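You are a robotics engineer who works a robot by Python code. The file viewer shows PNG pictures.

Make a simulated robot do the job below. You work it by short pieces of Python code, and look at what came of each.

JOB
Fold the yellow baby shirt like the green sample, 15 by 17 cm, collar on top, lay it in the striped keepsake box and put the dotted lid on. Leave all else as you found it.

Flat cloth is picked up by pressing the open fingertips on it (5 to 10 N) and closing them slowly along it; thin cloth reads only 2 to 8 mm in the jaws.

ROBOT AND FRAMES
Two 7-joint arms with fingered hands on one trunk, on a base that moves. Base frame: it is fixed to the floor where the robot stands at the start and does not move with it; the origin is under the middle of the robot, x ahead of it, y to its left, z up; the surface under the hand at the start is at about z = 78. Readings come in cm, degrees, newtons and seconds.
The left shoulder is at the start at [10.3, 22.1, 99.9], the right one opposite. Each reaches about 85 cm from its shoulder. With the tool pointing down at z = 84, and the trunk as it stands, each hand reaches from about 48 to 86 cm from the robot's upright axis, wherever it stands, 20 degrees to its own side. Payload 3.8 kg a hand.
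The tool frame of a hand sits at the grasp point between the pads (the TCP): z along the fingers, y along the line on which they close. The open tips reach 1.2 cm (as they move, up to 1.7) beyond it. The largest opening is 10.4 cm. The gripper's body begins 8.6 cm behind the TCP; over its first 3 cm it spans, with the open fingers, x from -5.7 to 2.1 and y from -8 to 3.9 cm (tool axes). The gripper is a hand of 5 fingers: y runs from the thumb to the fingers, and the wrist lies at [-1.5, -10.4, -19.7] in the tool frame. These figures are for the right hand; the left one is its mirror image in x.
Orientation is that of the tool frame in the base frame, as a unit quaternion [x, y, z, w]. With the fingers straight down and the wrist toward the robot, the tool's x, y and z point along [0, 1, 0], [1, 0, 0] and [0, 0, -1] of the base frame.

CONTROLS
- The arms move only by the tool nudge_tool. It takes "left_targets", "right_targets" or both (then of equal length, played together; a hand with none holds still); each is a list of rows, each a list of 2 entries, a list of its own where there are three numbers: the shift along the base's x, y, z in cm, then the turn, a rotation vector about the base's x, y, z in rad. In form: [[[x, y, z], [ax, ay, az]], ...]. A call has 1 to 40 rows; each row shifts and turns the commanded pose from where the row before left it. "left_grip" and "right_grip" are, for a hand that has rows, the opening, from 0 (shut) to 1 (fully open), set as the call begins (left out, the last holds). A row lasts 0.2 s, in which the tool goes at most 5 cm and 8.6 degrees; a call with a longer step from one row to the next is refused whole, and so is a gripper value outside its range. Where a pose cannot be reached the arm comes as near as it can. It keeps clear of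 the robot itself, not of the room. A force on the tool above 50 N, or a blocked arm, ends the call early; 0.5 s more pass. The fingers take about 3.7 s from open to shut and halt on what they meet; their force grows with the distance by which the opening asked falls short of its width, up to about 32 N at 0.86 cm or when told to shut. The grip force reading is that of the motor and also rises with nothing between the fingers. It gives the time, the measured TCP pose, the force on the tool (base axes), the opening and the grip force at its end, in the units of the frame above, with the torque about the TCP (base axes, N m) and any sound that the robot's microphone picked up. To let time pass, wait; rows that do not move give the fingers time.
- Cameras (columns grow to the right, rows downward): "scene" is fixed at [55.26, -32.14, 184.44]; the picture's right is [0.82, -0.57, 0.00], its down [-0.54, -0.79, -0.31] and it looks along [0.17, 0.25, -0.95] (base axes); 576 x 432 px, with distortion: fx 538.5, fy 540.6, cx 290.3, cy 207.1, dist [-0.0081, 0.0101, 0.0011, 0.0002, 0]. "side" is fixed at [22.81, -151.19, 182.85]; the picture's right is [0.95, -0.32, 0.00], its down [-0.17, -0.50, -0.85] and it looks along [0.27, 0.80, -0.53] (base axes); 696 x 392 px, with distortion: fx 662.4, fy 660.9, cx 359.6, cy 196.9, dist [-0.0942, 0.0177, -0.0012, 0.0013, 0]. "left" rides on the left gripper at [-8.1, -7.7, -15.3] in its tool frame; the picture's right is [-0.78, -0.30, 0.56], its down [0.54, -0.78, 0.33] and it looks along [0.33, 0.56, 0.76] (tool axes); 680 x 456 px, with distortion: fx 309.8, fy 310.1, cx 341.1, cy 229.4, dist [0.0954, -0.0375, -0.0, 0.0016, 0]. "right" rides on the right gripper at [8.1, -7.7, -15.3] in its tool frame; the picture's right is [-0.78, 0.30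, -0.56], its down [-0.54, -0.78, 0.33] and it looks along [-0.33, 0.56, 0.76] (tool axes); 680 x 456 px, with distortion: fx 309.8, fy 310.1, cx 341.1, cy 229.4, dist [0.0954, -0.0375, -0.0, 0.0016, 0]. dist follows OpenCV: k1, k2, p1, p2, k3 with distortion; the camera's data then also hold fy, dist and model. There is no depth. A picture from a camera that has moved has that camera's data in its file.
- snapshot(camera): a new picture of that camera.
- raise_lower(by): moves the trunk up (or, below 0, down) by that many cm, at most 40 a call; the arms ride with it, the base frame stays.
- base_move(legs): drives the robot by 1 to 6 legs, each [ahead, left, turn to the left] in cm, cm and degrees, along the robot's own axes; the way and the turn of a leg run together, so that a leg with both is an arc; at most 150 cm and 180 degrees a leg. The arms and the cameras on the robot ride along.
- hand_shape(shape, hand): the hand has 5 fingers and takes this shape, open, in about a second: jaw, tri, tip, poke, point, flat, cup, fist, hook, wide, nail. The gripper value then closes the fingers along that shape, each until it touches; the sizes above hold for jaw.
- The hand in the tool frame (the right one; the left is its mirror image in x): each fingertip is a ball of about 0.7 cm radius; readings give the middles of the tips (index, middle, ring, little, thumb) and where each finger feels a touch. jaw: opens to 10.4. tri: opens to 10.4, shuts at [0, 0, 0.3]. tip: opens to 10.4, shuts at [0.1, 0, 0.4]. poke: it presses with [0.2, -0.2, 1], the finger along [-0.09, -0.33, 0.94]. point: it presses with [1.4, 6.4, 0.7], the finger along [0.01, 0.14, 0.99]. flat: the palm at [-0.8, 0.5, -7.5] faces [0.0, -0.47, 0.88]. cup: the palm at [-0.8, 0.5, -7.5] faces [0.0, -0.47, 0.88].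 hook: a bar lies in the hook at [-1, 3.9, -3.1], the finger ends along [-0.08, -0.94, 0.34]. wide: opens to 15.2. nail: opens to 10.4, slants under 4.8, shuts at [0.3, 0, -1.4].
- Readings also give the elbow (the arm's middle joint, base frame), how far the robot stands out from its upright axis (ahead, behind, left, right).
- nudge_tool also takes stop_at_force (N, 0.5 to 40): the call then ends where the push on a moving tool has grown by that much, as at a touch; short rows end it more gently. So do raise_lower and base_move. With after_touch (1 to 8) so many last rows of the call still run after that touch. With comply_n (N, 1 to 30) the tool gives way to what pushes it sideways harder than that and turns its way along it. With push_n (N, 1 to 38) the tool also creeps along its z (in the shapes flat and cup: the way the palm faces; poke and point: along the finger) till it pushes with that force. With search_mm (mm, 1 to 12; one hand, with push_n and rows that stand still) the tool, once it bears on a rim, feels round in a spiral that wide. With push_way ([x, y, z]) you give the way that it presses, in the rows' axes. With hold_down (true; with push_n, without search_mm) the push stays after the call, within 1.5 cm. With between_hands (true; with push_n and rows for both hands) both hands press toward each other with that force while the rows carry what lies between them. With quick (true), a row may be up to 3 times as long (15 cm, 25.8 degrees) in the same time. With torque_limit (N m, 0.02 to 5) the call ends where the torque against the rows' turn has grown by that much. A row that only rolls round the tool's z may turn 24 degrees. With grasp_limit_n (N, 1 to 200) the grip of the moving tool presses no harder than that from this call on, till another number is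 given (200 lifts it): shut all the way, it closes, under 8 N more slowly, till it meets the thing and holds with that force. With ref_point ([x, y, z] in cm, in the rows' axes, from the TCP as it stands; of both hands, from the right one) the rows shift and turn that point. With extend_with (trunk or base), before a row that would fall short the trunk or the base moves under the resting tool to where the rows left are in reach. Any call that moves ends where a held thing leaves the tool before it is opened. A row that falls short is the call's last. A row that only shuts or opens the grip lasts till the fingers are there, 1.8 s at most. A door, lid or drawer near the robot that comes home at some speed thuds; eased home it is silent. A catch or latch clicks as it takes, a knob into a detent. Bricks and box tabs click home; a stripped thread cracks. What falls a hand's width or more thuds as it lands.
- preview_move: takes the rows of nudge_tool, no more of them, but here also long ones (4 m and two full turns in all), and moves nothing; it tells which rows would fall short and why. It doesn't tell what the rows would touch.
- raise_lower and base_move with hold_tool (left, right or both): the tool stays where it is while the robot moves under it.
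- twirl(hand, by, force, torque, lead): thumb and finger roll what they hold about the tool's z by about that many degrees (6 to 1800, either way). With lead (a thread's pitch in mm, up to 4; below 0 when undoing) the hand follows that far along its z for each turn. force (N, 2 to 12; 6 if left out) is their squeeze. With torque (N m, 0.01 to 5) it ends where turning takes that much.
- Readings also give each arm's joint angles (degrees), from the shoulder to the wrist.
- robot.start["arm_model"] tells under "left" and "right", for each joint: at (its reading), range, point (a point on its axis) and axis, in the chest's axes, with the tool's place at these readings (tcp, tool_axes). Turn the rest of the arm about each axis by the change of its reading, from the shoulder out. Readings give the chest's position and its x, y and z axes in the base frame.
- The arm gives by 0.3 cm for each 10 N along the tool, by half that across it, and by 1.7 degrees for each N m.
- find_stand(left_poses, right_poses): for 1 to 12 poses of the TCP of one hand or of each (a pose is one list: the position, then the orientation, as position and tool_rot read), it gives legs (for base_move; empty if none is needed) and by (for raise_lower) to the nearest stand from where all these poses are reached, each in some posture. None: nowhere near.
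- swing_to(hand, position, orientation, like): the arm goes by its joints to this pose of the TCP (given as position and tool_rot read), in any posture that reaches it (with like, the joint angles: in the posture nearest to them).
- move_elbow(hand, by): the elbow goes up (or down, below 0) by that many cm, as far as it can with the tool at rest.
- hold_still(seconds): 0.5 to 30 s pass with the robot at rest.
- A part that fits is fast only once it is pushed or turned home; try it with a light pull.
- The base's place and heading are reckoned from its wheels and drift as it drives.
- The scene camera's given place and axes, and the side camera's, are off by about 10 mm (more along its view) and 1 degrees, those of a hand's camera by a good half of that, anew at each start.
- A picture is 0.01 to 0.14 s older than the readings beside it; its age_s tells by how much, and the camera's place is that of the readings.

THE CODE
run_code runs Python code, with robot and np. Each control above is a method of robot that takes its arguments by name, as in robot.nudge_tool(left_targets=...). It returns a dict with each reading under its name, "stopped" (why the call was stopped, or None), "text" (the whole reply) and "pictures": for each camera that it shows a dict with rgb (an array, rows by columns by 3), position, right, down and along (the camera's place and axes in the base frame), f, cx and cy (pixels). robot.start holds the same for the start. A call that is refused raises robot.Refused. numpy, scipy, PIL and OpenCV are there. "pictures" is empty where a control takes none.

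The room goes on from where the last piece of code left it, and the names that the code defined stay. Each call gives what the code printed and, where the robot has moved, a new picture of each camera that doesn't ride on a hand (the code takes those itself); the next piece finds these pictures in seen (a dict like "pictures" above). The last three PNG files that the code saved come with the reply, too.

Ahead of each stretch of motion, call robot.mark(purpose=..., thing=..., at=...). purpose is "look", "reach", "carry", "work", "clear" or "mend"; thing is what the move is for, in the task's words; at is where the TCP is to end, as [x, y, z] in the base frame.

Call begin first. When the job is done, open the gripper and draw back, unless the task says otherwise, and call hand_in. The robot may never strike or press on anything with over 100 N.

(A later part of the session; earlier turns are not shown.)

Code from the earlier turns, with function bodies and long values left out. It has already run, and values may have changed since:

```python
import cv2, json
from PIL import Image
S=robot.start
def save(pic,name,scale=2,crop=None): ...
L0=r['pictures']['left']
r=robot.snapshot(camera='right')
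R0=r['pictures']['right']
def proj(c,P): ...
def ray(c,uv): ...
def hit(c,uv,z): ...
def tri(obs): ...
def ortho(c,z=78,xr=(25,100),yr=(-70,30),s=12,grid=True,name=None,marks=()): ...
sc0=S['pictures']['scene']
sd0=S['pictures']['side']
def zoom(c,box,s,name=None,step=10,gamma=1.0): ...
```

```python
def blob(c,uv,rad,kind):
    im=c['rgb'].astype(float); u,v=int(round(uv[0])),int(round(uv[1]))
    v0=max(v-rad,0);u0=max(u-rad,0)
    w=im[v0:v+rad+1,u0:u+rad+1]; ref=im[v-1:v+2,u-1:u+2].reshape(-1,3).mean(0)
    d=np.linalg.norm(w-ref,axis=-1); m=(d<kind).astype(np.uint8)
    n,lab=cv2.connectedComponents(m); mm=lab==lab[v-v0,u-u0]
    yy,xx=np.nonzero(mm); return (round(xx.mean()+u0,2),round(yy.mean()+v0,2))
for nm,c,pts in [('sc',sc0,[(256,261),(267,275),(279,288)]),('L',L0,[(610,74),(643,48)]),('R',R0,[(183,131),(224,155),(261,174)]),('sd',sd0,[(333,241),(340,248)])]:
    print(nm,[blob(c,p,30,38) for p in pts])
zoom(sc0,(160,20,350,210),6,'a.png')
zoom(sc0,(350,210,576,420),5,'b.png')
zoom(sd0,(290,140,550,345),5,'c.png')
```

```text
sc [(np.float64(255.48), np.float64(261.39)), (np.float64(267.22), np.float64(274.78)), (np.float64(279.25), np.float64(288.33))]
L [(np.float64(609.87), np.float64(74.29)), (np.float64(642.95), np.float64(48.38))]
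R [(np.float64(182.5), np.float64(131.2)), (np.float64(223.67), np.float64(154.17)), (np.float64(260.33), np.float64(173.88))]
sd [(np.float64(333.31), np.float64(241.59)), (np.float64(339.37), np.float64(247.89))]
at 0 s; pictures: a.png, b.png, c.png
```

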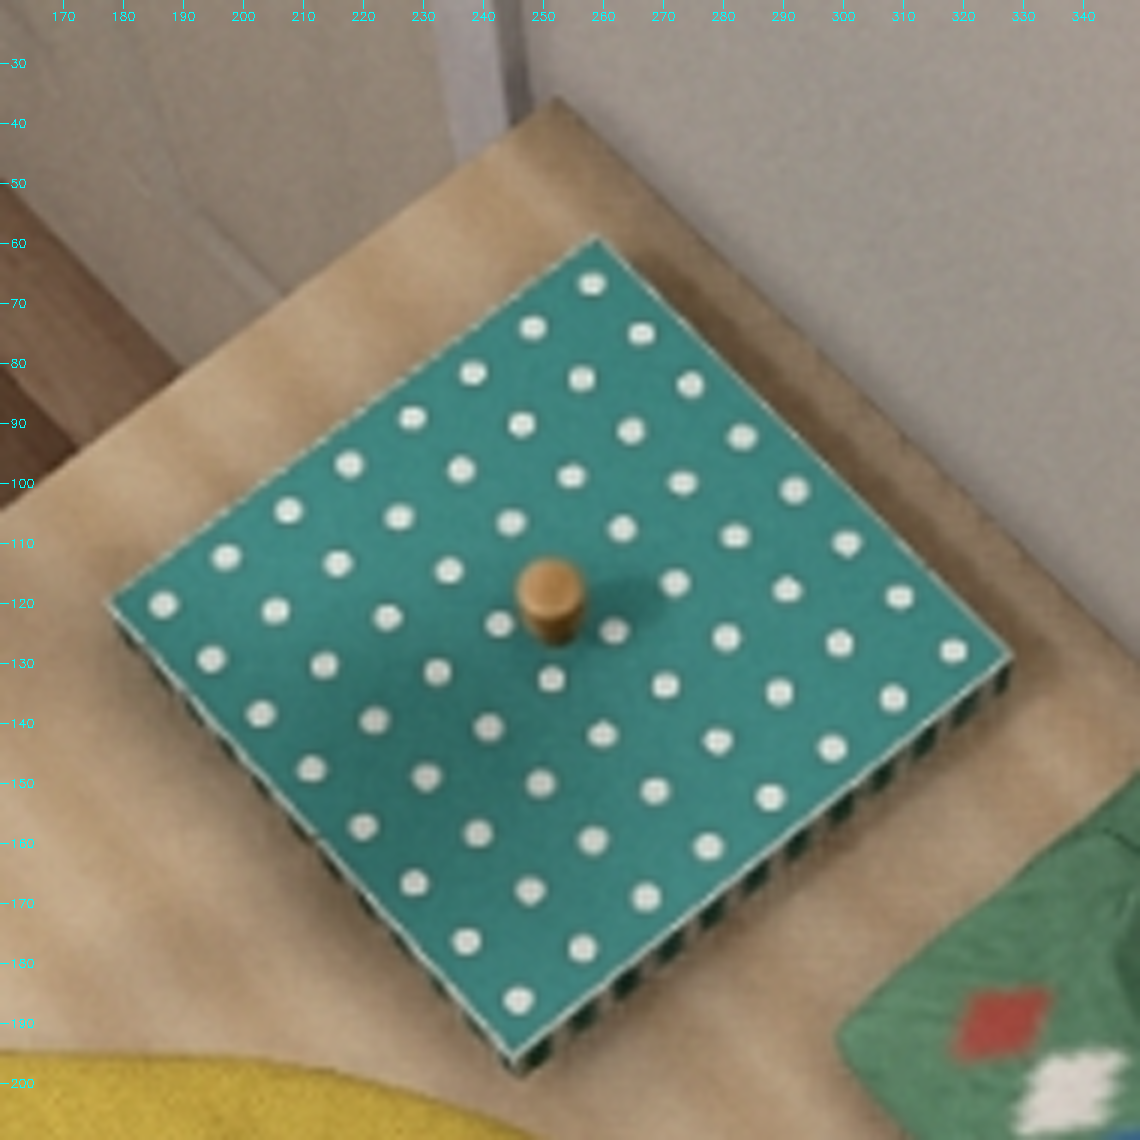

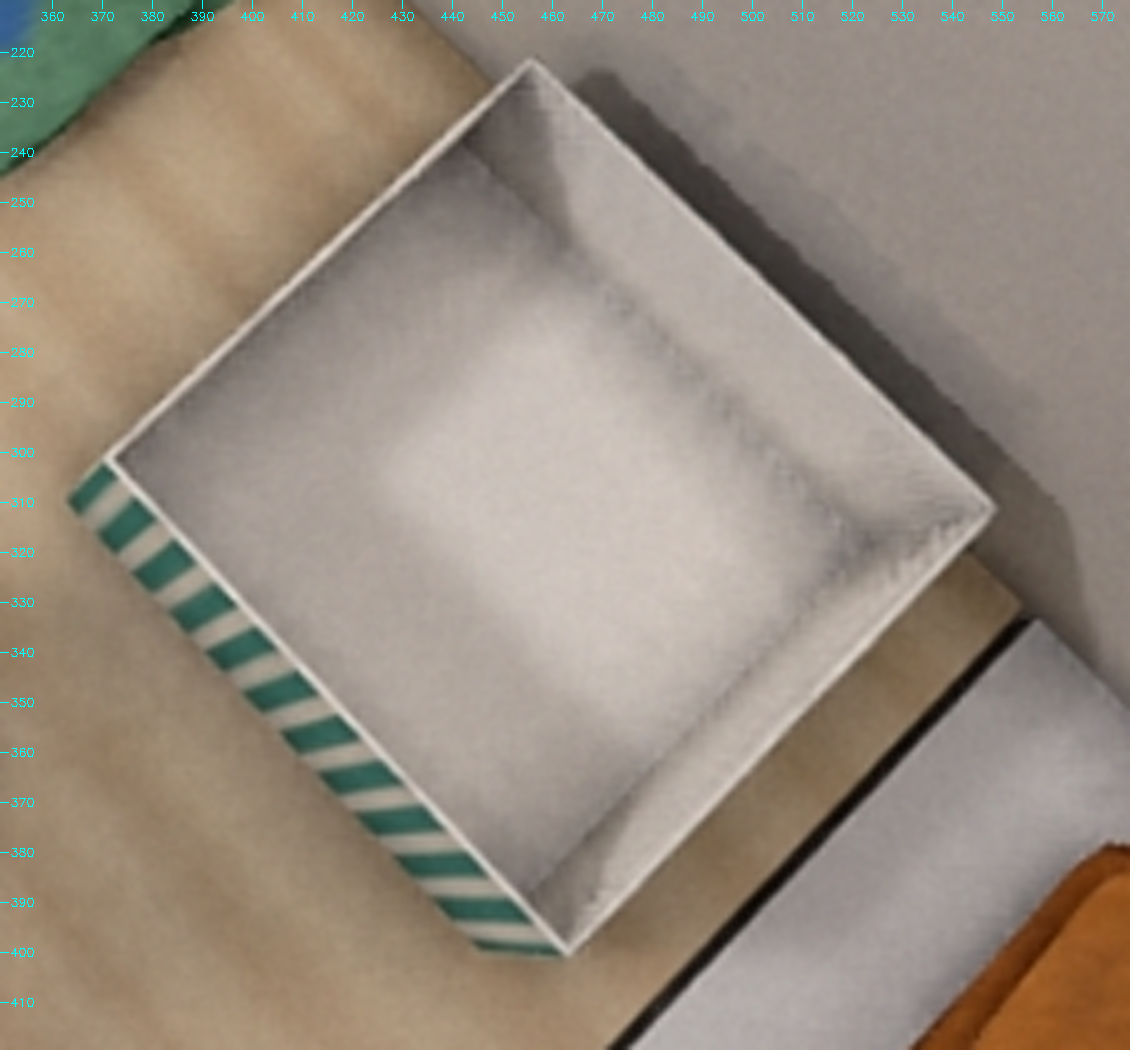

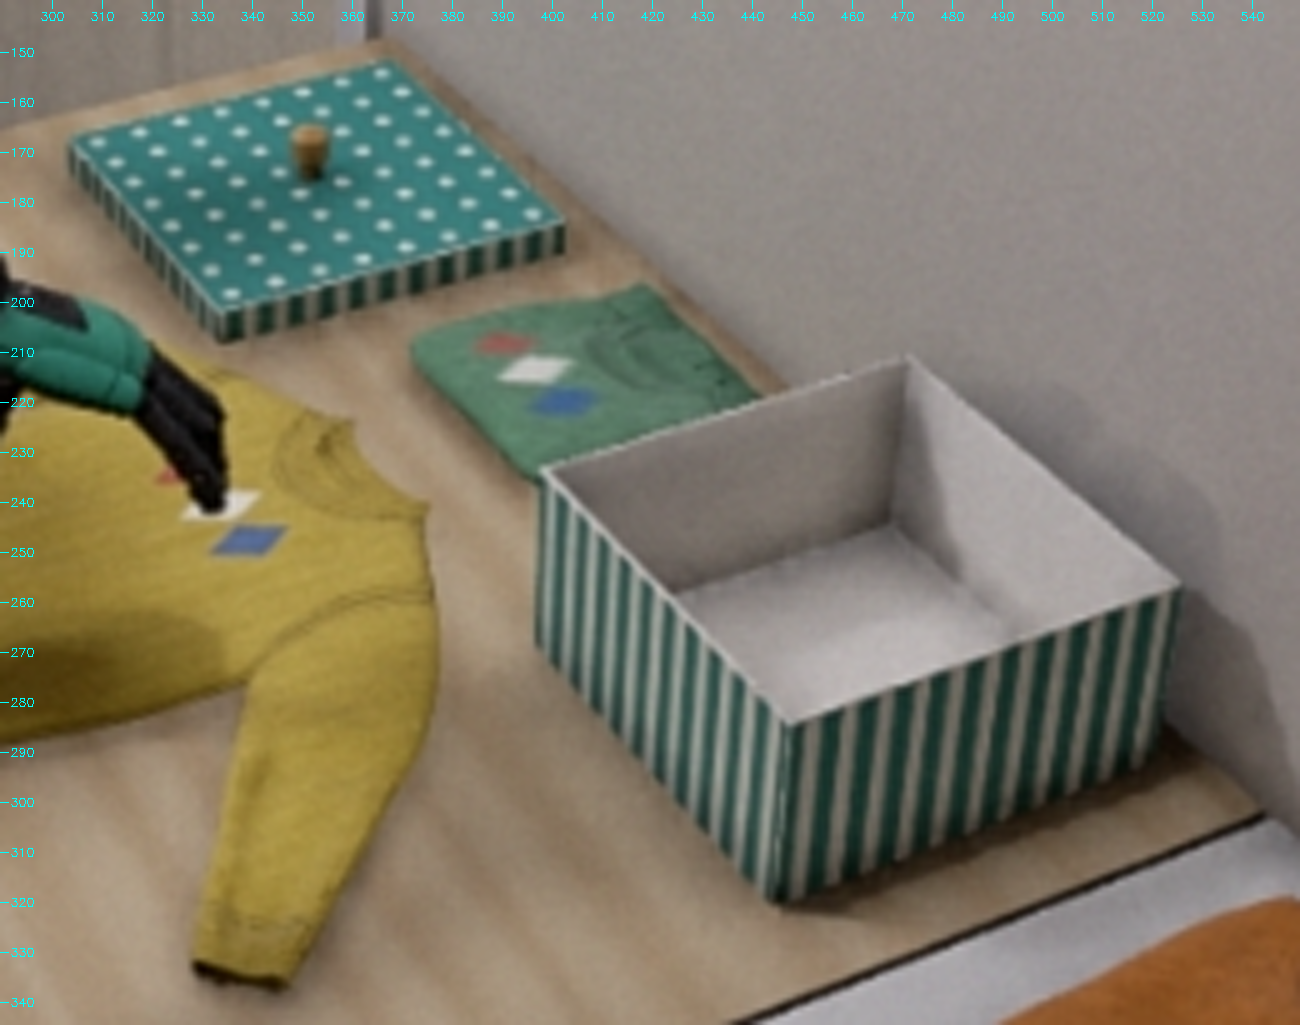

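```python
from scipy.optimize import least_squares
from scipy.spatial.transform import Rotation as Rot
cams0={'sc':sc0,'sd':sd0,'L':L0,'R':R0}
OBS={
'lFL':{'sc':(259.2,58.3),'sd':(367.1,151.3),'L':(295.5,148)},
'lFR':{'sc':(328.5,128.5),'sd':(402.7,183.7),'L':(386,52)},
'lNR':{'sc':(245,196.5),'sd':(334.1,201.7),'L':(471,115)},
'lNL':{'sc':(176.8,119.7),'sd':(303.1,167.3),'L':(342.5,227.5)},
'dFL':{'sc':(258.2,66.8),'sd':(365.9,154.1),'L':(302,146)},
'dFR':{'sc':(318.3,128),'sd':(395.9,182.3),'L':(383,62)},
'dNR':{'sc':(245.8,186.2),'sd':(335.7,198.3),'L':(454,118)},
'dNL':{'sc':(186.7,120.2),'sd':(308.9,167.9),'L':(344.5,215)},
'knob':{'sc':(251.2,117.2),'sd':(351.5,166.1),'L':(357,123.5)},
'tFL':{'sc':(252.3,35.5),'sd':(366.5,147.5),'L':(275.5,168.5)},
'tNL':{'sc':(37.8,198),'sd':(196.8,188.3)},
'bFL':{'sc':(456.1,220.9),'sd':(471.1,210.5),'R':(450.5,12.3)},
'bFR':{'sc':(548.9,311.3),'sd':(525.7,256.1),'R':(539.7,105.8)},
'bNR':{'sc':(463.1,400.9),'sd':(447.3,284.7)},
'bNL':{'sc':(370.3,301.1),'sd':(397.3,233.1),'R':(445.5,123.5)},
'bNLb':{'sc':(362.7,309.5),'sd':(396.7,268.1),'R':(378,173.5)},
'bNRb':{'sc':(445.5,399.5),'sd':(445.3,321.1)},
'red':{'sc':(255.48,261.39),'L':(609.87,74.29),'R':(182.5,131.2)},
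'white':{'sc':(267.22,274.78),'L':(642.95,48.38),'R':(223.67,154.17)},
'blue':{'sc':(279.25,288.33),'sd':(339.37,247.6),'R':(260.33,173.88)},
'pitL':{'sc':(204,241),'L':(559,169.5)},
'pitR':{'sd':(338.7,275.9),'R':(335,261.5)},
'colL':{'sc':(291.2,225),'L':(527.8,52),'R':(216,57),'sd':(360,223.7)},
'colR':{'sc':(322,258),'R':(294.3,110.7),'sd':(375.5,240.3)},
'cuffL1':{'sc':(112.7,194.5),'L':(450,336.5)},
'cuffL2':{'sc':(106.7,213.5),'L':(494.5,351)},
'cuffR1':{'sd':(347.5,335),'R':(472,393.5)},
'cuffR2':{'sd':(328,331.5),'R':(457,420.5)},
'sred':{'sc':(326.2,190),'sd':(390.5,208.1),'L':(472,21)},
'sblue':{'sc':(349,214),'sd':(402.3,220),'R':(303.5,32.5)},
}
def adj(c,p):
    R_=Rot.from_rotvec(p[3:6]).as_matrix(); d=dict(c)
    d['position']=np.asarray(c['position'])+p[:3]
    for k in('right','down','along'): d[k]=R_@np.asarray(c[k])
    return d
names=list(OBS); ck=list(cams0)
P0=np.array([tri([(cams0[k],uv) for k,uv in OBS[n].items()])[0] for n in names])
sig={'sc':(1.0,1.0),'sd':(1.0,1.0),'L':(0.5,0.5),'R':(0.5,0.5)}
def res(x):
    cp=x[:24].reshape(4,6);P=x[24:].reshape(-1,3);r=[]
    cs={k:adj(cams0[k],cp[i]) for i,k in enumerate(ck)}
    for n,p in zip(names,P):
        for k,uv in OBS[n].items(): r+=list((proj(cs[k],p)-uv)/0.5)
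    for i,k in enumerate(ck): r+=list(cp[i,:3]/sig[k][0])+list(np.degrees(cp[i,3:])/sig[k][1])
    g=lambda n:P[names.index(n)]
    for grp in(['lFL','lFR','lNR','lNL','dFL','dFR','dNR','dNL'],['bFL','bFR','bNR','bNL'],['tFL','tNL','bNLb','bNRb']):
        z=np.array([g(n)[2] for n in grp]); r+=list((z-z.mean())/0.05)
    r+=list((g('bNL')-g('bNLb'))[:2]/0.1)+list((g('bNR')-g('bNRb'))[:2]/0.1)
    return np.array(r)
sol=least_squares(res,np.r_[np.zeros(24),P0.ravel()],loss='soft_l1')
cp=sol.x[:24].reshape(4,6);PT=dict(zip(names,sol.x[24:].reshape(-1,3)))
np.set_printoptions(precision=2,suppress=True,linewidth=150)
for i,k in enumerate(ck): print(k,cp[i,:3],np.degrees(cp[i,3:]))
cs={k:adj(cams0[k],cp[i]) for i,k in enumerate(ck)}
for n in names: print(n,PT[n],[np.round(proj(cs[k],PT[n])-uv,1) for k,uv in OBS[n].items()])
```

```text
sc [ 0.08 -0.28 -0.03] [0.42 0.11 1.24]
sd [-0.24 -0.14  0.14] [ 0.1  -0.01  0.17]
L [ 0.35 -0.2  -0.3 ] [-0.12 -1.31 -0.3 ]
R [-0.28  0.34  0.26] [-0.2  -0.56  0.3 ]
lFL [86.59 29.36 80.79] [array([-0.6,  0.1]), array([0.2, 0.2]), array([-0.2, -0.3])]
lFR [89.85  6.6  80.79] [array([-0. , -0.1]), array([-0.1, -0.2]), array([ 0. , -0.1])]
lNR [67.08  3.47 80.79] [array([ 0.1, -0.8]), array([-1. ,  0.1]), array([ 0.1, -0.1])]
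lNL [63.98 26.06 80.8 ] [array([0.7, 0.1]), array([-0.2, -0.2]), array([-0. ,  0.2])]
dFL [85.47 27.75 80.8 ] [array([ 0. , -0.8]), array([-0.2,  0. ]), array([0.6, 0. ])]
dFR [88.16  7.9  80.81] [array([ 0.2, -0.3]), array([-0.1, -0. ]), array([0.3, 0.2])]
dNR [68.35  5.16 80.8 ] [array([ 0.2, -0.2]), array([-0.1, -0.2]), array([0.2, 0.1])]
dNL [65.67 24.94 80.81] [array([ 0.2, -0.4]), array([ 0.1, -0.1]), array([0.4, 0.3])]
knob [76.81 16.3  83.84] [array([0.1, 0.5]), array([-0.2,  0.5]), array([-1. , -0.1])]
tFL [89.21 36.84 78.29] [array([-0.6,  0.4]), array([ 0.8, -0.5]), array([-0.2, -0.2])]
tNL [30.77 27.82 78.31] [array([-0.1, -0.1]), array([0.2, 0.4])]
bFL [ 96.06 -24.95  89.16] [array([-0.2,  0.1]), array([0.3, 0.3]), array([-0.1, -0.1])]
bFR [ 99.32 -46.69  89.15] [array([-0.2, -0. ]), array([0.1, 0.1]), array([ 0.1, -0.1])]
bNR [ 77.52 -50.03  89.14] [array([-0. ,  0.2]), array([ 0.4, -0.4])]
bNL [ 74.26 -28.18  89.16] [array([-0.1,  0. ]), array([0.4, 0.2]), array([0., 0.])]
bNLb [ 74.29 -28.22  78.32] [array([ 0.2, -0.1]), array([-0.2,  0. ]), array([-0.4,  0.1])]
bNRb [ 77.54 -50.06  78.29] [array([0.3, 0. ]), array([-0.9, -0.3])]
red [61.73 -8.85 78.99] [array([0. , 0.2]), array([-0.,  0.]), array([ 0. , -0.1])]
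white [ 62.25 -12.38  78.9 ] [array([-0.1,  0.2]), array([-0.2, -0.2]), array([-0.1,  0.1])]
blue [ 62.82 -15.92  78.89] [array([ 0., -0.]), array([-0.2,  0.2]), array([ 0. , -0.1])]
pitL [55.28  0.56 78.61] [array([ 0. , -0.1]), array([0., 0.])]
pitR [ 59.33 -26.77  78.56] [array([ 0., -0.]), array([-0.,  0.])]
colL [71.9  -6.38 78.54] [array([0.2, 0.2]), array([0.1, 0.2]), array([ 0. , -0.1]), array([ 0. , -0.3])]
colR [ 73.31 -15.31  78.46] [array([-0.4, -0.5]), array([0.2, 0.1]), array([0.2, 0.1])]
cuffL1 [44.42 19.35 79.32] [array([ 0. , -0.1]), array([0.1, 0. ])]
cuffL2 [41.5  15.96 79.97] [array([-0.1,  0.4]), array([-0.1, -0. ])]
cuffR1 [ 54.51 -48.07  79.08] [array([-1. ,  0.3]), array([ 0.1, -0.2])]
cuffR2 [ 51.08 -45.73  79.22] [array([ 0.6, -0.2]), array([-0.1,  0.2])]
sred [81.66 -4.53 80.45] [array([-0. ,  0.2]), array([-0.1,  0.1]), array([-0.2, -0.1])]
sblue [ 82.61 -11.28  80.53] [array([-0.1,  0. ]), array([ 0.1, -0.1]), array([-0.,  0.])]
at 0 s; pictures: none, as the robot has not moved
```

```python
CP={k:cp[i].copy() for i,k in enumerate(ck)}
def fix(c,k): return adj(c,CP[k])
TH=np.radians(8.5); U=np.array([np.cos(TH),np.sin(TH),0]); V=np.array([-np.sin(TH),np.cos(TH),0]); Z=np.array([0,0,1.])
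O=np.array([PT['white'][0],PT['white'][1],0])-U*23.0
def W(u,v,z=0): return O+U*u+V*v+Z*z
def T(p): 
    p=np.asarray(p,float); return np.array([(p-O)@U,(p-O)@V,p[2]])
def orthoT(c,z=78.8,ur=(-8,62),vr=(-48,48),s=13,name=None,marks=(),grid=5,gamma=1.0):
    us=ur[1]-np.arange(int((ur[1]-ur[0])*s))/s; vs=vr[1]-np.arange(int((vr[1]-vr[0])*s))/s
    A,B=np.meshgrid(us,vs,indexing='ij')
    P=O+A[...,None]*U+B[...,None]*V+Z*z
    uv=proj(c,P).astype(np.float32)
    im=cv2.remap(c['rgb'],uv[...,0],uv[...,1],cv2.INTER_CUBIC)
    if gamma!=1: im=(255*(im/255.)**gamma).astype(np.uint8)
    if grid:
        ov=im.copy()
        gu=range(int(np.ceil(ur[0]/grid))*grid,int(ur[1])+1,grid); gv=range(int(np.ceil(vr[0]/grid))*grid,int(vr[1])+1,grid)
        for x in gu: cv2.line(ov,(0,int((ur[1]-x)*s)),(im.shape[1],int((ur[1]-x)*s)),(255,255,255),1)
        for y in gv: cv2.line(ov,(int((vr[1]-y)*s),0),(int((vr[1]-y)*s),im.shape[0]),(255,255,255),1)
        im=cv2.addWeighted(im,0.75,ov,0.25,0)
        for x in gu: cv2.putText(im,str(x),(2,int((ur[1]-x)*s)+4),0,0.45,(0,255,255),1)
        for y in gv: cv2.putText(im,str(y),(int((vr[1]-y)*s)-10,12),0,0.45,(0,255,255),1)
    for m in marks: cv2.circle(im,(int((vr[1]-m[1])*s),int((ur[1]-m[0])*s)),4,(255,0,255),-1)
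    if name: Image.fromarray(im).save(name)
    return im
print(O)
for n in names: print(n,T(PT[n]))
orthoT(cs['sc'],name='a.png'); orthoT(cs['sd'],name='b.png'); orthoT(cs['R'],name='c.png')
```

```text
[ 39.5  -15.78   0.  ]
lFL [53.25 37.69 80.79]
lFR [53.1  14.69 80.79]
lNR [30.12 14.96 80.79]
lNL [30.4  37.76 80.8 ]
dFL [51.9  36.26 80.8 ]
dFR [51.63 16.22 80.81]
dNR [31.63 16.44 80.8 ]
dNL [31.9  36.4  80.81]
knob [41.64 26.21 83.84]
tFL [56.94 44.69 78.29]
tNL [-2.19 44.41 78.31]
bFL [ 54.58 -17.43  89.16]
bFR [ 54.6  -39.42  89.15]
bNR [ 32.54 -39.49  89.14]
bNL [ 32.55 -17.4   89.16]
bNLb [ 32.57 -17.45  78.32]
bNRb [ 32.55 -39.52  78.29]
red [23.01  3.57 78.99]
white [23.   0.  78.9]
blue [23.05 -3.58 78.89]
pitL [18.02 13.83 78.61]
pitR [ 17.99 -13.8   78.56]
colL [33.44  4.51 78.54]
colR [33.51 -4.53 78.46]
cuffL1 [10.06 34.02 79.32]
cuffL2 [ 6.67 31.09 79.97]
cuffR1 [ 10.08 -34.16  79.08]
cuffR2 [  7.03 -31.33  79.22]
sred [43.36  4.89 80.45]
sblue [43.3  -1.92 80.53]
at 0 s; pictures: a.png, b.png, c.png
```

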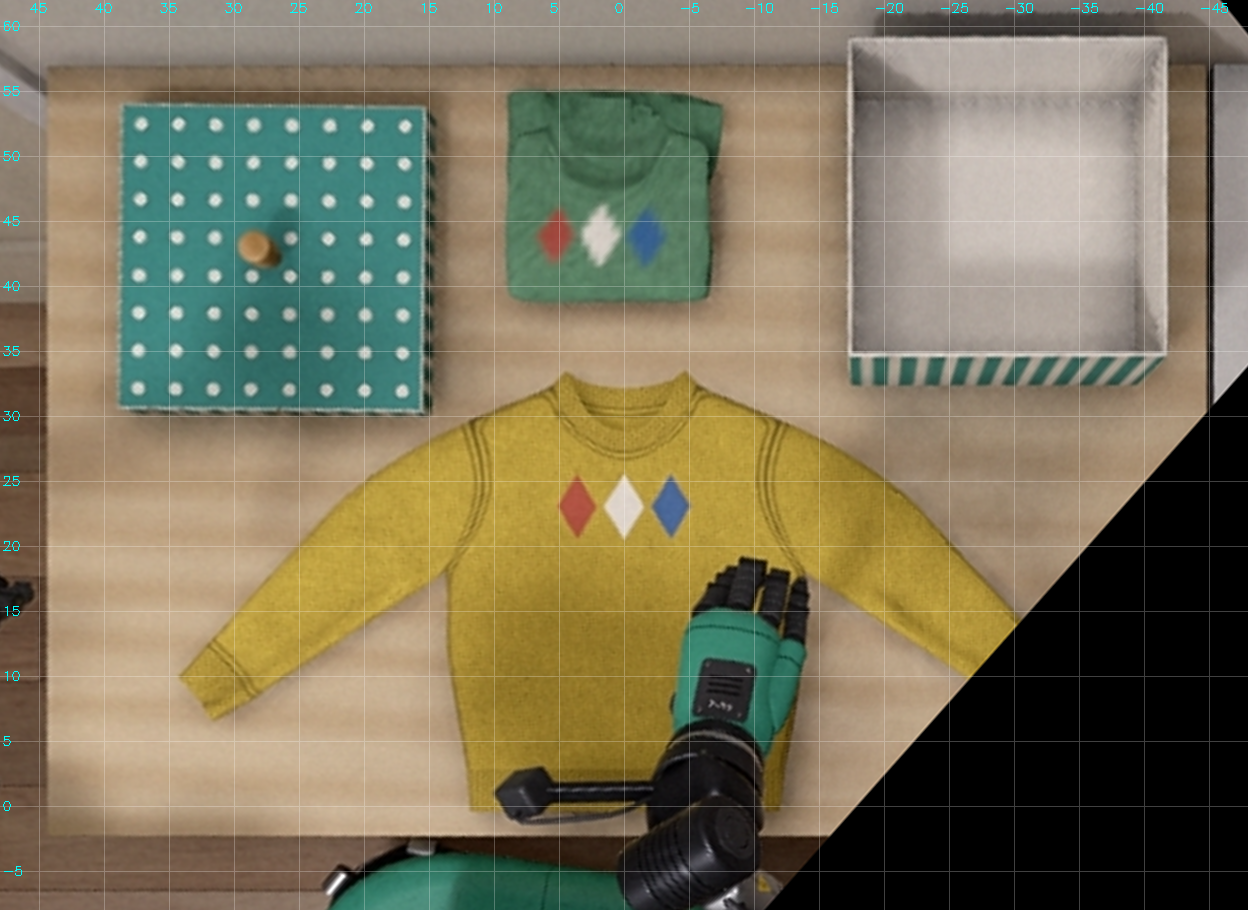

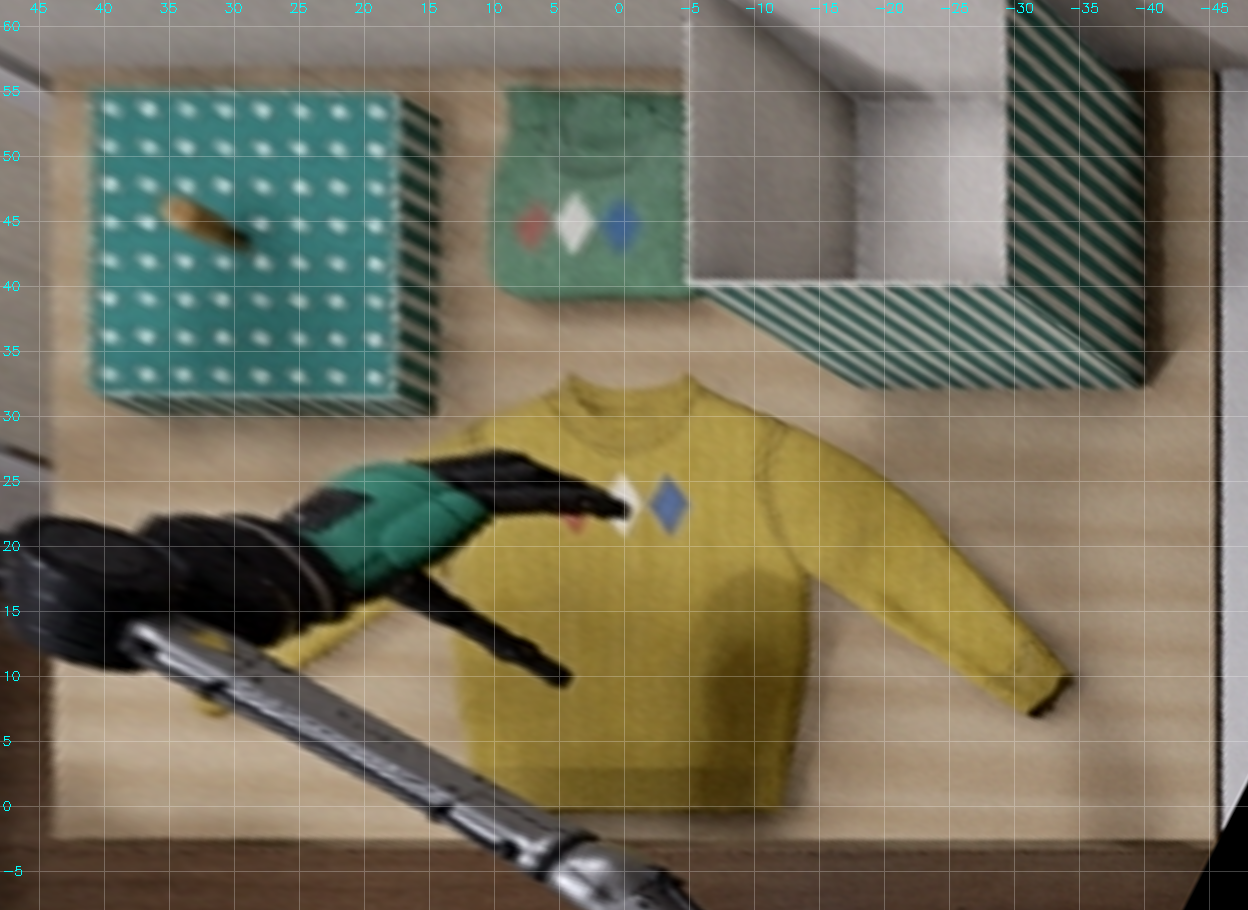

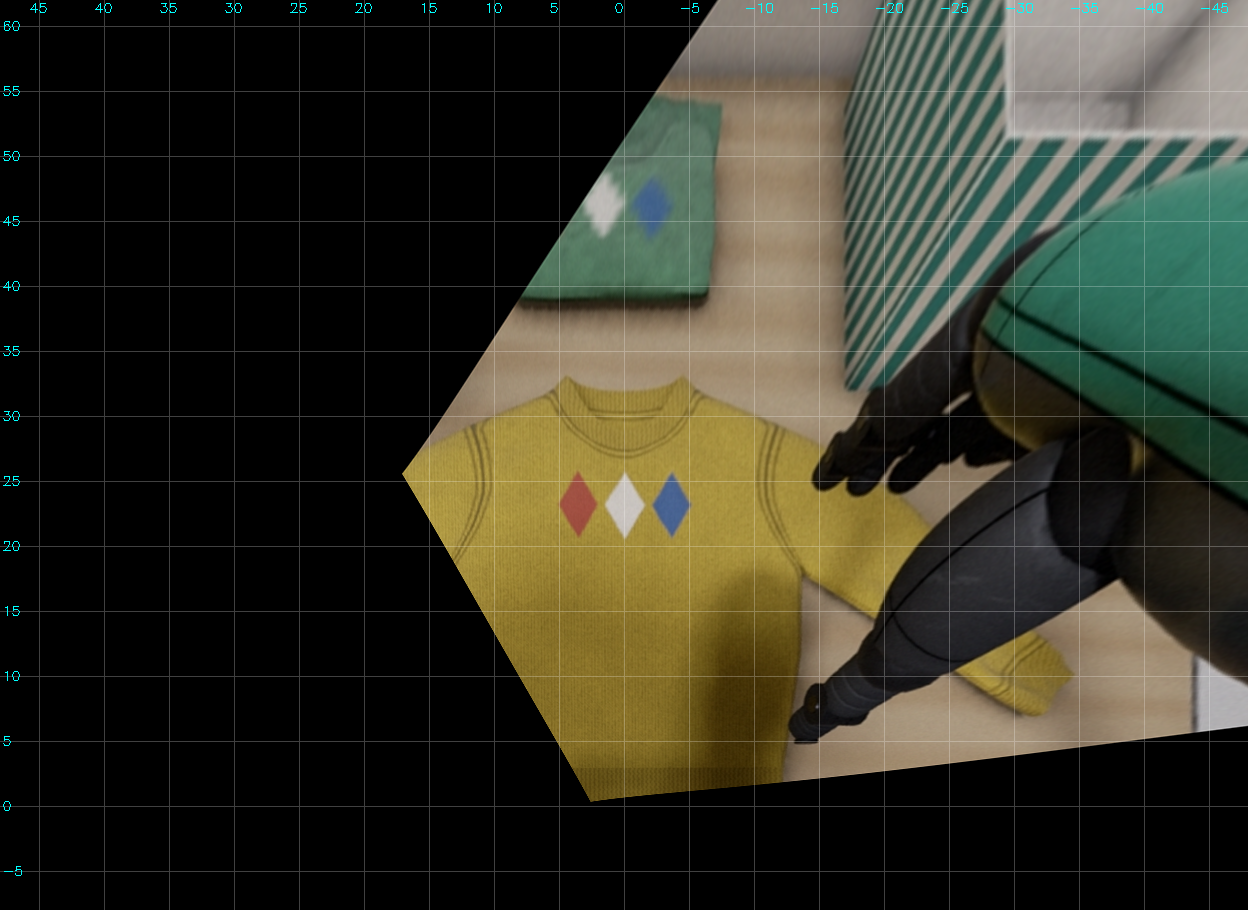

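```python
RD=np.array([[0,1,0],[1,0,0],[0,0,-1.]]).T
def ori(yaw=0,pitch=0,roll=0):
    # yaw about z in the table frame; pitch>0: fingertips swing ahead (wrist goes back/down); roll about the finger-closing axis
    return Rot.from_euler('z',TH+np.radians(yaw))*Rot.from_euler('y',-np.radians(pitch))*Rot.from_euler('x',np.radians(roll))*Rot.from_matrix(RD)
AM=S['arm_model']
def fk(side,q):
    m=AM[side]; Rm=np.eye(3); t=np.zeros(3); pts=[]
    for i in range(7):
        a=np.array(m['axis'][i]); p=np.array(m['point'][i])
        pts.append(Rm@p+t)
        Ri=Rot.from_rotvec(a/np.linalg.norm(a)*np.radians(q[i]-m['at'][i])).as_matrix()
        t=t+Rm@(p-Ri@p); Rm=Rm@Ri
    return Rm@np.array(m['tcp'])+t, Rm@np.array(m['tool_axes']).T, np.array(pts)
for sd_ in('left','right'):
    p,Rm,pts=fk(sd_,S[sd_+'_joint angles']); C=np.array(S['chest axes']).T
    print(sd_,C@p+S['chest position'],S[sd_+'_position'],'\n',(C@pts.T).T+S['chest position'])
def pose(p,r): return list(map(float,p))+list(map(float,r.as_quat()))
zt=79.6
Lp=[pose(W(28.5,13,zt),ori(-15)),pose(W(35,15,112),ori(-15)),pose(W(4,15,zt),ori(-15)),pose(W(30,-9,zt),ori(-70)),pose(W(4,14,zt),ori(-70)),pose(W(4,5,zt+2),ori(-70))]
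Rp=[pose(W(28.5,-13,zt),ori(15)),pose(W(35,-11,112),ori(15)),pose(W(4,-11,zt),ori(15)),pose(W(30,13,zt),ori(70)),pose(W(4,-10,zt),ori(70)),pose(W(4,-1,zt+2),ori(70))]
r=robot.find_stand(left_poses=Lp,right_poses=Rp); print(r)
print(T([-0.3,-0.07,0]))
```

```text
left [ 44.47  19.01 101.21] [44.47, 18.99, 101.12] 
 [[ 10.29  15.2   99.89]
 [ 10.29  22.1   99.89]
 [ 13.32  30.16 101.49]
 [ 22.4   47.84 107.11]
 [ 27.58  40.01 112.66]
 [ 34.21  20.42 121.03]
 [ 37.48  20.45 116.6 ]]
right [ 52.   -23.32  88.92] [52.02, -23.31, 88.8] 
 [[ 10.29 -15.22  99.89]
 [ 10.29 -22.12  99.89]
 [ 13.58 -29.75  97.11]
 [ 23.85 -46.87  91.83]
 [ 31.23 -40.91  97.22]
 [ 41.62 -24.85 108.67]
 [ 44.92 -24.84 104.26]]
{'stopped': None, 'text': 'legs: None\nby: None', 'legs': None, 'by': None, 'pictures': {}}
[-37.04  21.42   0.  ]
at 0 s; pictures: scene, side
```

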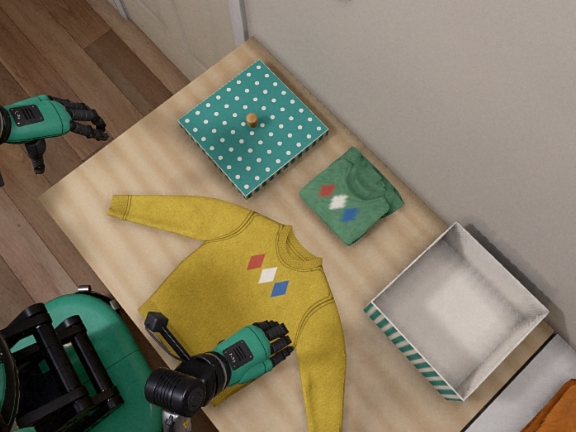

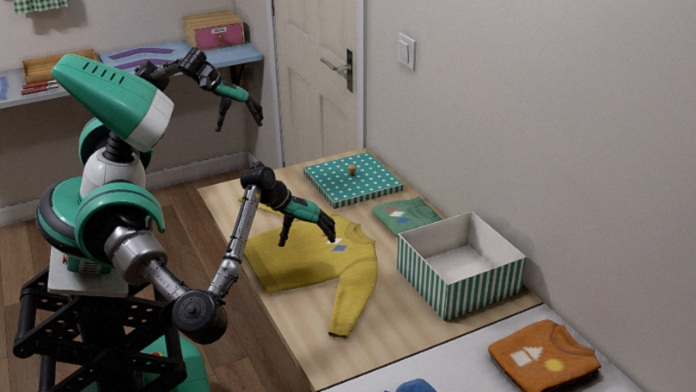

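```python
def _rod(a,t):
    K=np.array([[0,-a[2],a[1]],[a[2],0,-a[0]],[-a[1],a[0],0]]); return np.eye(3)+np.sin(t)*K+(1-np.cos(t))*K@K
AMn={s:{'axis':np.array(AM[s]['axis'])/np.linalg.norm(AM[s]['axis'],axis=1)[:,None],'point':np.array(AM[s]['point']),'at':np.array(AM[s]['at']),'rng':np.array(AM[s]['range']),'tcp':np.array(AM[s]['tcp']),'R':Rot.from_matrix(np.array(AM[s]['tool_axes']).T).as_matrix()} for s in('left','right')}
def fkj(side,q):
    m=AMn[side]; Rm=np.eye(3); t=np.zeros(3); pts=[];ax=[]
    for i in range(7):
        a=m['axis'][i]; p=m['point'][i]; pts.append(Rm@p+t); ax.append(Rm@a)
        Ri=_rod(a,np.radians(q[i]-m['at'][i])); t=t+Rm@(p-Ri@p); Rm=Rm@Ri
    P=Rm@m['tcp']+t; pts=np.array(pts); ax=np.array(ax)
    J=np.vstack([np.cross(ax,P-pts).T,ax.T*20])
    return P,Rm@m['R'],pts,J
def ik(side,p,r,chest,q0,it=60):
    cpos,C=chest; pt=C.T@(p-cpos); Rt=C.T@r.as_matrix(); q=np.array(q0,float); rng=AMn[side]['rng']; mid=rng.mean(1); half=(rng[:,1]-rng[:,0])/2
    for k in range(it):
        P,Rm,pts,J=fkj(side,q); e=np.r_[pt-P,20*Rot.from_matrix(Rt@Rm.T).as_rotvec()]
        x=(q-mid)/half; w=1/(1+30*np.abs(x)**12)
        Jw=J*w; Ji=w[:,None]*J.T@np.linalg.inv(Jw@J.T+1.0*np.eye(6))
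        g=-0.15*np.sign(x)*np.abs(x)**7 if k<it-10 else 0*x
        dq=Ji@e+(np.eye(7)-Ji@J)@g; dq*=min(1,0.3/max(np.abs(dq).max(),1e-9))
        q=np.clip(q+np.degrees(dq),rng[:,0]+2,rng[:,1]-2)
    P,Rm,pts,J=fkj(side,q); e=np.r_[pt-P,20*Rot.from_matrix(Rt@Rm.T).as_rotvec()]
    return q,np.linalg.norm(e),(C@pts.T).T+cpos
def chest_at(u,v,hd=0,dz=0):
    Rz=Rot.from_euler('z',TH+np.radians(hd)).as_matrix()
    return W(u,v,0)+Rz@np.array([6.84,0.06,101.17+dz]), Rz@np.array(S['chest axes']).T
qL=S['left_joint angles'];qR=S['right_joint angles']
for ub in(-40,-44,-48):
    print('base',ub)
    ch=chest_at(ub,0)
    for nm,(u,v,z,y) in dict(sh=(28.5,13,zt,-15),up=(35,15,112,-15),up2=(20,15,108,-15),near=(4,15,zt,-15),far70=(30,-9,zt,-70),far45=(30,-9,zt,-45),near70=(4,14,zt,-70),near70b=(4,5,zt+2,-70),near45=(4,5,zt+2,-45),near90=(4,14,zt,-90),half=(4,7,zt,-30),half2=(17,7,zt+14,-30)).items():
        q,e,pts=ik('left',W(u,v,z),ori(y),ch,qR)
        print('  ',nm,np.round(q),round(e,2),T(pts[3]))
```

```text
base -40
   sh [ 79.  33. -49.  89.  47. -78.  26.] 0.0 [-6.04 36.05 88.81]
   up [136.   2. -50.  11.  58. -85.  -6.] 0.72 [ -4.08  20.78 114.65]
   up2 [137.  43. -80.  89.  90. -88.  33.] 0.0 [ -9.11  40.06 111.26]
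   near [ 64.  68. -46. 142.  52. -82.  55.] 3.14 [-18.95  48.51  92.27]
   far70 [100.  -4. -63.  35.  84. -67. -39.] 0.0 [-0.6  17.7  96.51]
   far45 [ 93.   2. -60.  55.  59. -66.   0.] 0.0 [-0.87 20.54 93.23]
   near70 [ 51.  62. -28. 131.  87. -75. -17.] 0.0 [-19.22  47.29  88.64]
   near70b [ 72.  49. -48. 129.  79. -77.  -1.] 0.0 [-11.58  42.67  88.78]
   near45 [ 77.  51. -55. 137.  62. -79.  32.] 0.0 [-11.27  43.23  90.48]
   near90 [ 62.  60. -38. 123.  99. -79. -38.] 0.0 [-16.83  46.68  89.76]
   half [ 77.  54. -61. 141.  52. -81.  49.] 0.0 [-12.36  44.37  91.09]
   half2 [109.  43. -68. 108.  76. -81.  34.] 0.0 [ -6.27  40.19 101.1 ]
base -44
   sh [ 82.  26. -47.  76.  45. -76.  19.] 0.0 [-8.27 33.03 89.33]
   up [137.  -2. -43.   4.  51. -76. -10.] 3.52 [ -8.66  19.12 115.36]
   up2 [135.  38. -80.  78.  88. -86.  27.] 0.0 [-11.25  37.76 111.17]
   near [ 67.  63. -48. 138.  52. -81.  50.] 0.0 [-20.86  47.27  91.31]
   far70 [107. -13. -74.  11. 102. -62. -52.] 1.65 [-5.64 12.7  99.46]
   far45 [103.  -7. -71.  30.  77. -58. -12.] 0.0 [-4.81 15.92 97.86]
   near70 [ 59.  58. -35. 122.  87. -76. -20.] 0.0 [-20.52  45.91  88.41]
   near70b [ 75.  45. -50. 121.  79. -77.  -6.] 0.0 [-14.09  41.34  88.9 ]
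   near45 [ 77.  47. -54. 129.  63. -78.  26.] 0.0 [-14.19  41.96  89.87]
   near90 [ 70.  56. -45. 114. 100. -80. -42.] 0.0 [-18.25  45.32  90.11]
   half [ 76.  51. -58. 133.  53. -80.  43.] 0.0 [-15.36  43.14  90.09]
   half2 [107.  38. -66.  98.  74. -80.  28.] 0.0 [ -8.83  38.2  100.36]
base -48
   sh [ 86.  19. -46.  61.  44. -72.  12.] 0.0 [-10.49  29.64  90.89]
   up [134.  -2. -44.   4.  51. -71. -10.] 5.57 [-12.    19.32 114.29]
   up2 [132.  31. -78.  66.  85. -86.  21.] 0.0 [-13.3   34.79 110.89]
   near [ 70.  58. -49. 130.  52. -81.  46.] 0.0 [-22.84  45.85  90.49]
   far70 [108. -20. -66.   4.  98. -59. -62.] 7.49 [-10.86   9.69 100.66]
   far45 [107. -14. -82.  12.  94. -51. -23.] 2.05 [-9.81 12.2  99.26]
   near70 [ 66.  53. -40. 113.  86. -77. -24.] 0.0 [-21.95  44.37  88.51]
   near70b [ 77.  41. -51. 112.  80. -77. -11.] 0.0 [-16.54  39.8   89.16]
   near45 [ 78.  43. -54. 120.  63. -78.  21.] 0.0 [-16.96  40.47  89.47]
   near90 [ 76.  52. -50. 104. 100. -81. -46.] 0.0 [-19.76  43.75  90.71]
   half [ 76.  47. -56. 125.  53. -79.  37.] 0.0 [-18.18  41.67  89.34]
   half2 [106.  33. -63.  88.  72. -81.  22.] 0.0 [-11.4   35.76  99.69]
at 0 s; pictures: none, as the robot has not moved
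```

```python
ST=dict(S)
def upd(r):
    for k,v in r.items():
        if k not in('pictures','text'): ST[k]=v
    return r
def cur(side): return np.array(ST[side+'_position'],float),Rot.from_quat(ST[side+'_tool_rot'])
def chest_now(): return np.array(ST['chest position']),np.array(ST['chest axes']).T
def show(r=None):
    if r is not None: print('stopped:',r.get('stopped'),'t',r.get('t'),r.get('sound',''))
    for s in('left','right'):
        p,R_=cur(s); print(s,'T',T(p),'F',ST[s+'_wrist_force'],'w',ST[s+'_grip_width'],'gf',ST[s+'_finger_force'],'q',np.round(ST[s+'_joint angles']),'elb',T(ST[s+'_elbow']))
def leg_to(u,v,hd=0):
    x,y,h=ST['robot x, y, heading']; d=(W(u,v)-[x,y,0])[:2]; dth=np.degrees(TH)+hd-h
    a=np.radians(h+dth/2); k=np.sinc(np.radians(dth)/2/np.pi)
    return [round(float((np.cos(a)*d[0]+np.sin(a)*d[1])/k),2),round(float((-np.sin(a)*d[0]+np.cos(a)*d[1])/k),2),round(float(dth),2)]
lg=leg_to(-42,1); print(lg)
robot.mark(purpose='reach',thing='yellow baby shirt',at=list(map(float,W(29,-10.5,79.8))))
r=upd(robot.base_move(legs=[lg])); print(r['text']); show(r)
x,y,h=ST['robot x, y, heading']; print(T([x,y,0]),h)
```

```text
[-3.44, -20.75, 8.5]
t: 2.2
left_position: [39.33, 4.37, 101.15]
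left_tool_rot: [0.652, 0.759, -0.003, -0.005]
left_wrist_force: [-0.3, 0.2, 0.2]
left_wrist_torque: [-0.03, -0.02, -0.02]
left_grip_width: 10.36
left_finger_force: 0.0
left_shape: jaw
left_fingertips: [[-0.64, 5.86, 0.36], [1.12, 5.92, 0.44], [2.82, 6.02, 0.01], [4.28, 5.69, -1.88], [-0.03, -5.82, 0.24]]
left_joint angles: [136.8, 66.9, -75.4, 129.5, 91.4, -97.4, 62.3]
left_elbow: [13.2, 29.71, 107.1]
right_position: [53.08, -36.34, 88.78]
right_tool_rot: [0.651, 0.759, -0.002, -0.002]
right_wrist_force: [-0.2, 0.1, 0.0]
right_wrist_torque: [-0.02, -0.03, -0.03]
right_grip_width: 10.36
right_finger_force: 0.0
right_shape: jaw
right_fingertips: [[0.56, 5.78, 0.3], [-1.06, 5.89, 0.41], [-2.74, 5.9, -0.02], [-4.24, 5.65, -1.83], [-0.01, -5.92, 0.23]]
right_joint angles: [68.9, 60.6, -28.4, 128.0, 59.5, -97.5, 46.5]
right_elbow: [28.7, -63.8, 91.81]
trunk travel left (down, up): [-9.8, 35.8]
robot x, y, heading: [-1.87, -21.34, 8.5]
stands out: [60.0, 35.0, 55.0, 55.0]
chest position: [4.64, -20.04, 101.18]
chest axes: [[0.9343, 0.1403, -0.3277], [-0.1483, 0.9889, 0.0006], [0.3242, 0.0481, 0.9448]]
stopped: None t 2.2 
left T [  2.81  19.95 101.15] F [-0.3, 0.2, 0.2] w 10.36 gf 0.0 q [137.  67. -75. 130.  91. -97.  62.] elb [-19.29  48.88 107.1 ]
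right T [ 10.39 -22.34  88.78] F [-0.2, 0.1, 0.0] w 10.36 gf 0.0 q [ 69.  61. -28. 128.  60. -98.  46.] elb [-17.78 -45.9   91.81]
[-41.74   0.62   0.  ] 8.5
at 2 s; pictures: scene, side
```

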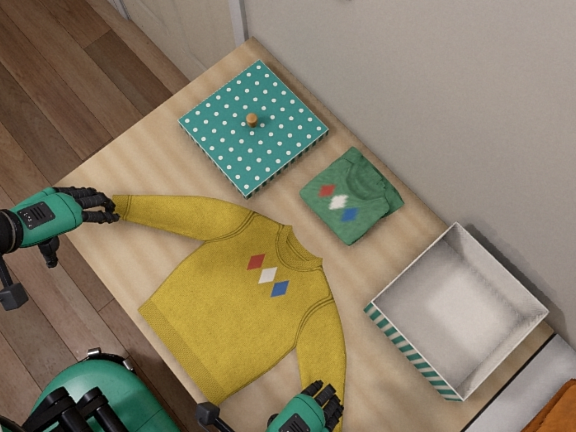

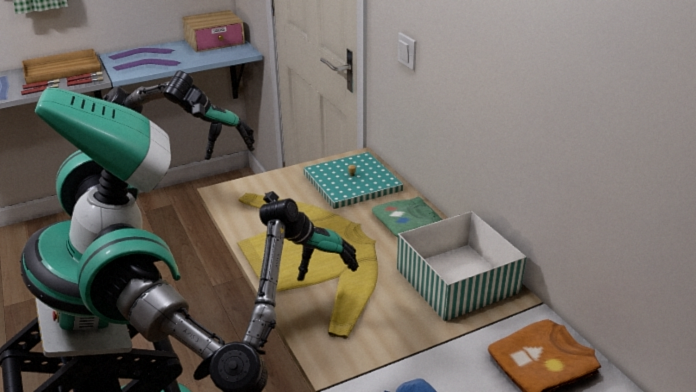

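```python
from scipy.interpolate import PchipInterpolator, CubicSpline
MOUNT={}
for k,s in(('L','left'),('R','right')):
    Rt=Rot.from_quat(S[s+'_tool_rot']).as_matrix(); MOUNT[s]=(Rt.T@CP[k][:3],Rt.T@CP[k][3:])
def snap(name):
    c=robot.snapshot(camera=name)['pictures'][name]
    if name=='scene': return fix(c,'sc')
    if name=='side': return fix(c,'sd')
    Rt=cur(name)[1].as_matrix(); d=adj(c,np.r_[Rt@MOUNT[name][0],Rt@MOUNT[name][1]]); d['raw']=c; d['tool']=cur(name); return d
def path(start,wps,ease=True):
    """wps: list of (row index, position, rotation); a smooth path through them -> poses per row"""
    ks=[0]+[w[0] for w in wps]; P=np.array([start[0]]+[w[1] for w in wps])
    Rs=[start[1]]+[w[2] for w in wps]; ref=Rs[len(Rs)//2]
    RV=np.array([(r_*ref.inv()).as_rotvec() for r_ in Rs]); Y=np.c_[P,RV]
    if ease:
        ks=[-1.0]+ks+[ks[-1]+1.0]; Y=np.vstack([Y[0],Y,Y[-1]])
    f=PchipInterpolator(ks,Y,axis=0); n=wps[-1][0]
    return [(y[:3],Rot.from_rotvec(y[3:])*ref) for y in f(np.arange(n+1))]
def rows(ps):
    out=[]
    for a,b in zip(ps[:-1],ps[1:]):
        out.append([[round(float(x),3) for x in b[0]-a[0]],[round(float(x),5) for x in (b[1]*a[1].inv()).as_rotvec()]])
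    return out
def rinfo(rw): return len(rw),round(max(np.linalg.norm(r_[0]) for r_ in rw),2),round(np.degrees(max(np.linalg.norm(r_[1]) for r_ in rw)),1)
def plan(L=None,R=None,ease=True,starts=None):
    kw={}
    for s,w in(('left',L),('right',R)):
        if w: kw[s+'_targets']=rows(path(starts[s] if starts else cur(s),w,ease))
    return kw
def prev(kw):
    print({k:rinfo(v) for k,v in kw.items() if k.endswith('targets')}); r=robot.preview_move(**{k:v for k,v in kw.items() if k.endswith('targets')}); print(r['text']); return r
def go(kw,**k):
    r=upd(robot.nudge_tool(**kw,**k)); show(r); return r
def orw(yaw=0,tilt=0,side=0):
    # yaw about the vertical, then tilt about the table's v axis (fingertips away from the robot >0), side: about u
    return Rot.from_rotvec(U*np.radians(side))*Rot.from_rotvec(-V*np.radians(tilt))*ori(yaw)
YW=62
kw=plan(L=[(12,W(29,10.5,84),orw(-YW))],R=[(12,W(29,-10.5,84),orw(YW))]); prev(kw)
def flip(sg,v0=8.9,dv=1.5):
    y=-sg*YW
    return [(4,W(26,sg*v0+0.2*dv,90),orw(y,10)),(8,W(27,sg*v0+0.6*dv,103),orw(y,28)),(12,W(35,sg*v0+dv,111),orw(y,40)),(16,W(27,sg*v0+dv,103),orw(y,40)),(22,W(4,sg*v0+dv,81),orw(y,40))]
st={'left':(W(29,8.9,80),orw(-YW)),'right':(W(29,-8.9,80),orw(YW))}
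k1=plan(L=[(6,W(29,10.5,84),orw(-YW)),(8,*st['left'])],R=[(6,W(29,-10.5,84),orw(YW)),(8,*st['right'])])
k2=plan(L=flip(1),R=flip(-1),starts=st)
prev({k:k1[k]+k2[k] for k in k1})
ch=chest_now()
for s,sg in(('left',1),('right',-1)):
    q=ST[s+'_joint angles']
    for w in [(0,)+st[s]]+flip(sg):
        q,e,pts=ik(s,w[1],w[2],ch,q); print(s,T(w[1]),np.round(q),round(e,2),T(pts[3]),T(pts[5]))
```

```text
{'left_targets': (12, np.float64(4.05), np.float64(7.7)), 'right_targets': (12, np.float64(2.79), np.float64(7.6))}
every row is in reach
left fingertips at the last pose, as now bent (base frame): [[69.6, -6.1, 83.7], [71.0, -5.1, 83.6], [72.4, -4.2, 84.0], [73.4, -3.1, 85.9], [63.1, 3.7, 83.8]]
right fingertips at the last pose, as now bent (base frame): [[71.1, -16.2, 83.8], [72.7, -16.7, 83.7], [74.3, -17.2, 84.1], [75.7, -17.9, 86.0], [67.7, -27.4, 83.9]]
{'left_targets': (30, np.float64(7.67), np.float64(15.0)), 'right_targets': (30, np.float64(7.16), np.float64(14.9))}
left hand would fall short: row 29, 30 (row 29: joint 4 at its end (1 is at the shoulder); short by 4.9 cm and 0.0 degrees; the last pose is in reach with the trunk moved by 5.0 cm; with extend_with the robot looks for a place from which the rows are in reach)
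right hand would fall short: row 29, 30 (row 29: joint 4 at its end (1 is at the shoulder); short by 4.8 cm and 0.0 degrees; the last pose is in reach with the trunk moved by 5.0 cm; with extend_with the robot looks for a place from which the rows are in reach)
left fingertips at the last pose, as now bent (base frame): [[44.5, -9.9, 82.2], [45.7, -9.0, 83.1], [46.5, -8.2, 84.4], [46.0, -7.3, 86.6], [39.1, 0.0, 79.1]]
right fingertips at the last pose, as now bent (base frame): [[45.6, -16.8, 82.3], [46.9, -17.4, 83.2], [47.9, -18.0, 84.4], [47.7, -18.9, 86.7], [43.3, -27.9, 79.1]]
left [29.   8.9 80. ] [100.  26. -73.  59.  96. -65. -34.] 0.0 [-4.04 33.2  96.54] [25.43 18.82 99.73]
left [26.   9.2 90. ] [105.  36. -70.  80.  91. -65. -23.] 0.0 [-6.16 38.07 99.32] [ 19.05  19.12 108.81]
left [ 27.    9.8 103. ] [113.  38. -64.  85.  84. -64. -23.] 0.0 [ -6.96  39.05 103.01] [ 14.58  19.72 118.74]
left [ 35.   10.4 111. ] [118.  26. -59.  61.  81. -60. -40.] 0.0 [ -4.58  33.54 105.76] [ 19.58  20.33 123.82]
left [ 27.   10.4 103. ] [107.  44. -60.  96.  74. -56. -22.] 0.0 [ -8.48  41.42 100.41] [ 11.58  20.32 115.82]
left [ 4.  10.4 81. ] [ 72.  80. -70. 142.  20. -42.  23.] 10.59 [-24.59  51.34  96.03] [-6.58 24.04 92.13]
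right [29.  -8.9 80. ] [ 88.  22. -47.  59.  76. -77. -37.] 0.0 [ -4.54 -29.9   91.73] [ 25.42 -18.83  99.73]
right [26.  -8.6 90. ] [ 94.  33. -51.  80.  79. -75. -25.] 0.0 [ -5.89 -34.9   94.88] [ 19.05 -18.53 108.81]
right [ 27.  -8. 103.] [105.  34. -51.  85.  76. -71. -25.] 0.0 [ -5.82 -35.65  99.92] [ 14.58 -17.93 118.74]
right [ 35.   -7.4 111. ] [114.  22. -51.  61.  74. -64. -40.] 0.0 [ -3.71 -30.02 104.31] [ 19.58 -17.33 123.81]
right [ 27.   -7.4 103. ] [101.  39. -52.  96.  68. -61. -22.] 0.0 [ -7.22 -37.8   98.16] [ 11.58 -17.33 115.81]
right [ 4.  -7.4 81. ] [ 61.  75. -59. 142.  21. -46.  19.] 10.09 [-23.59 -48.73  93.42] [ -6.63 -20.55  91.84]
at 2 s; pictures: scene, side
```

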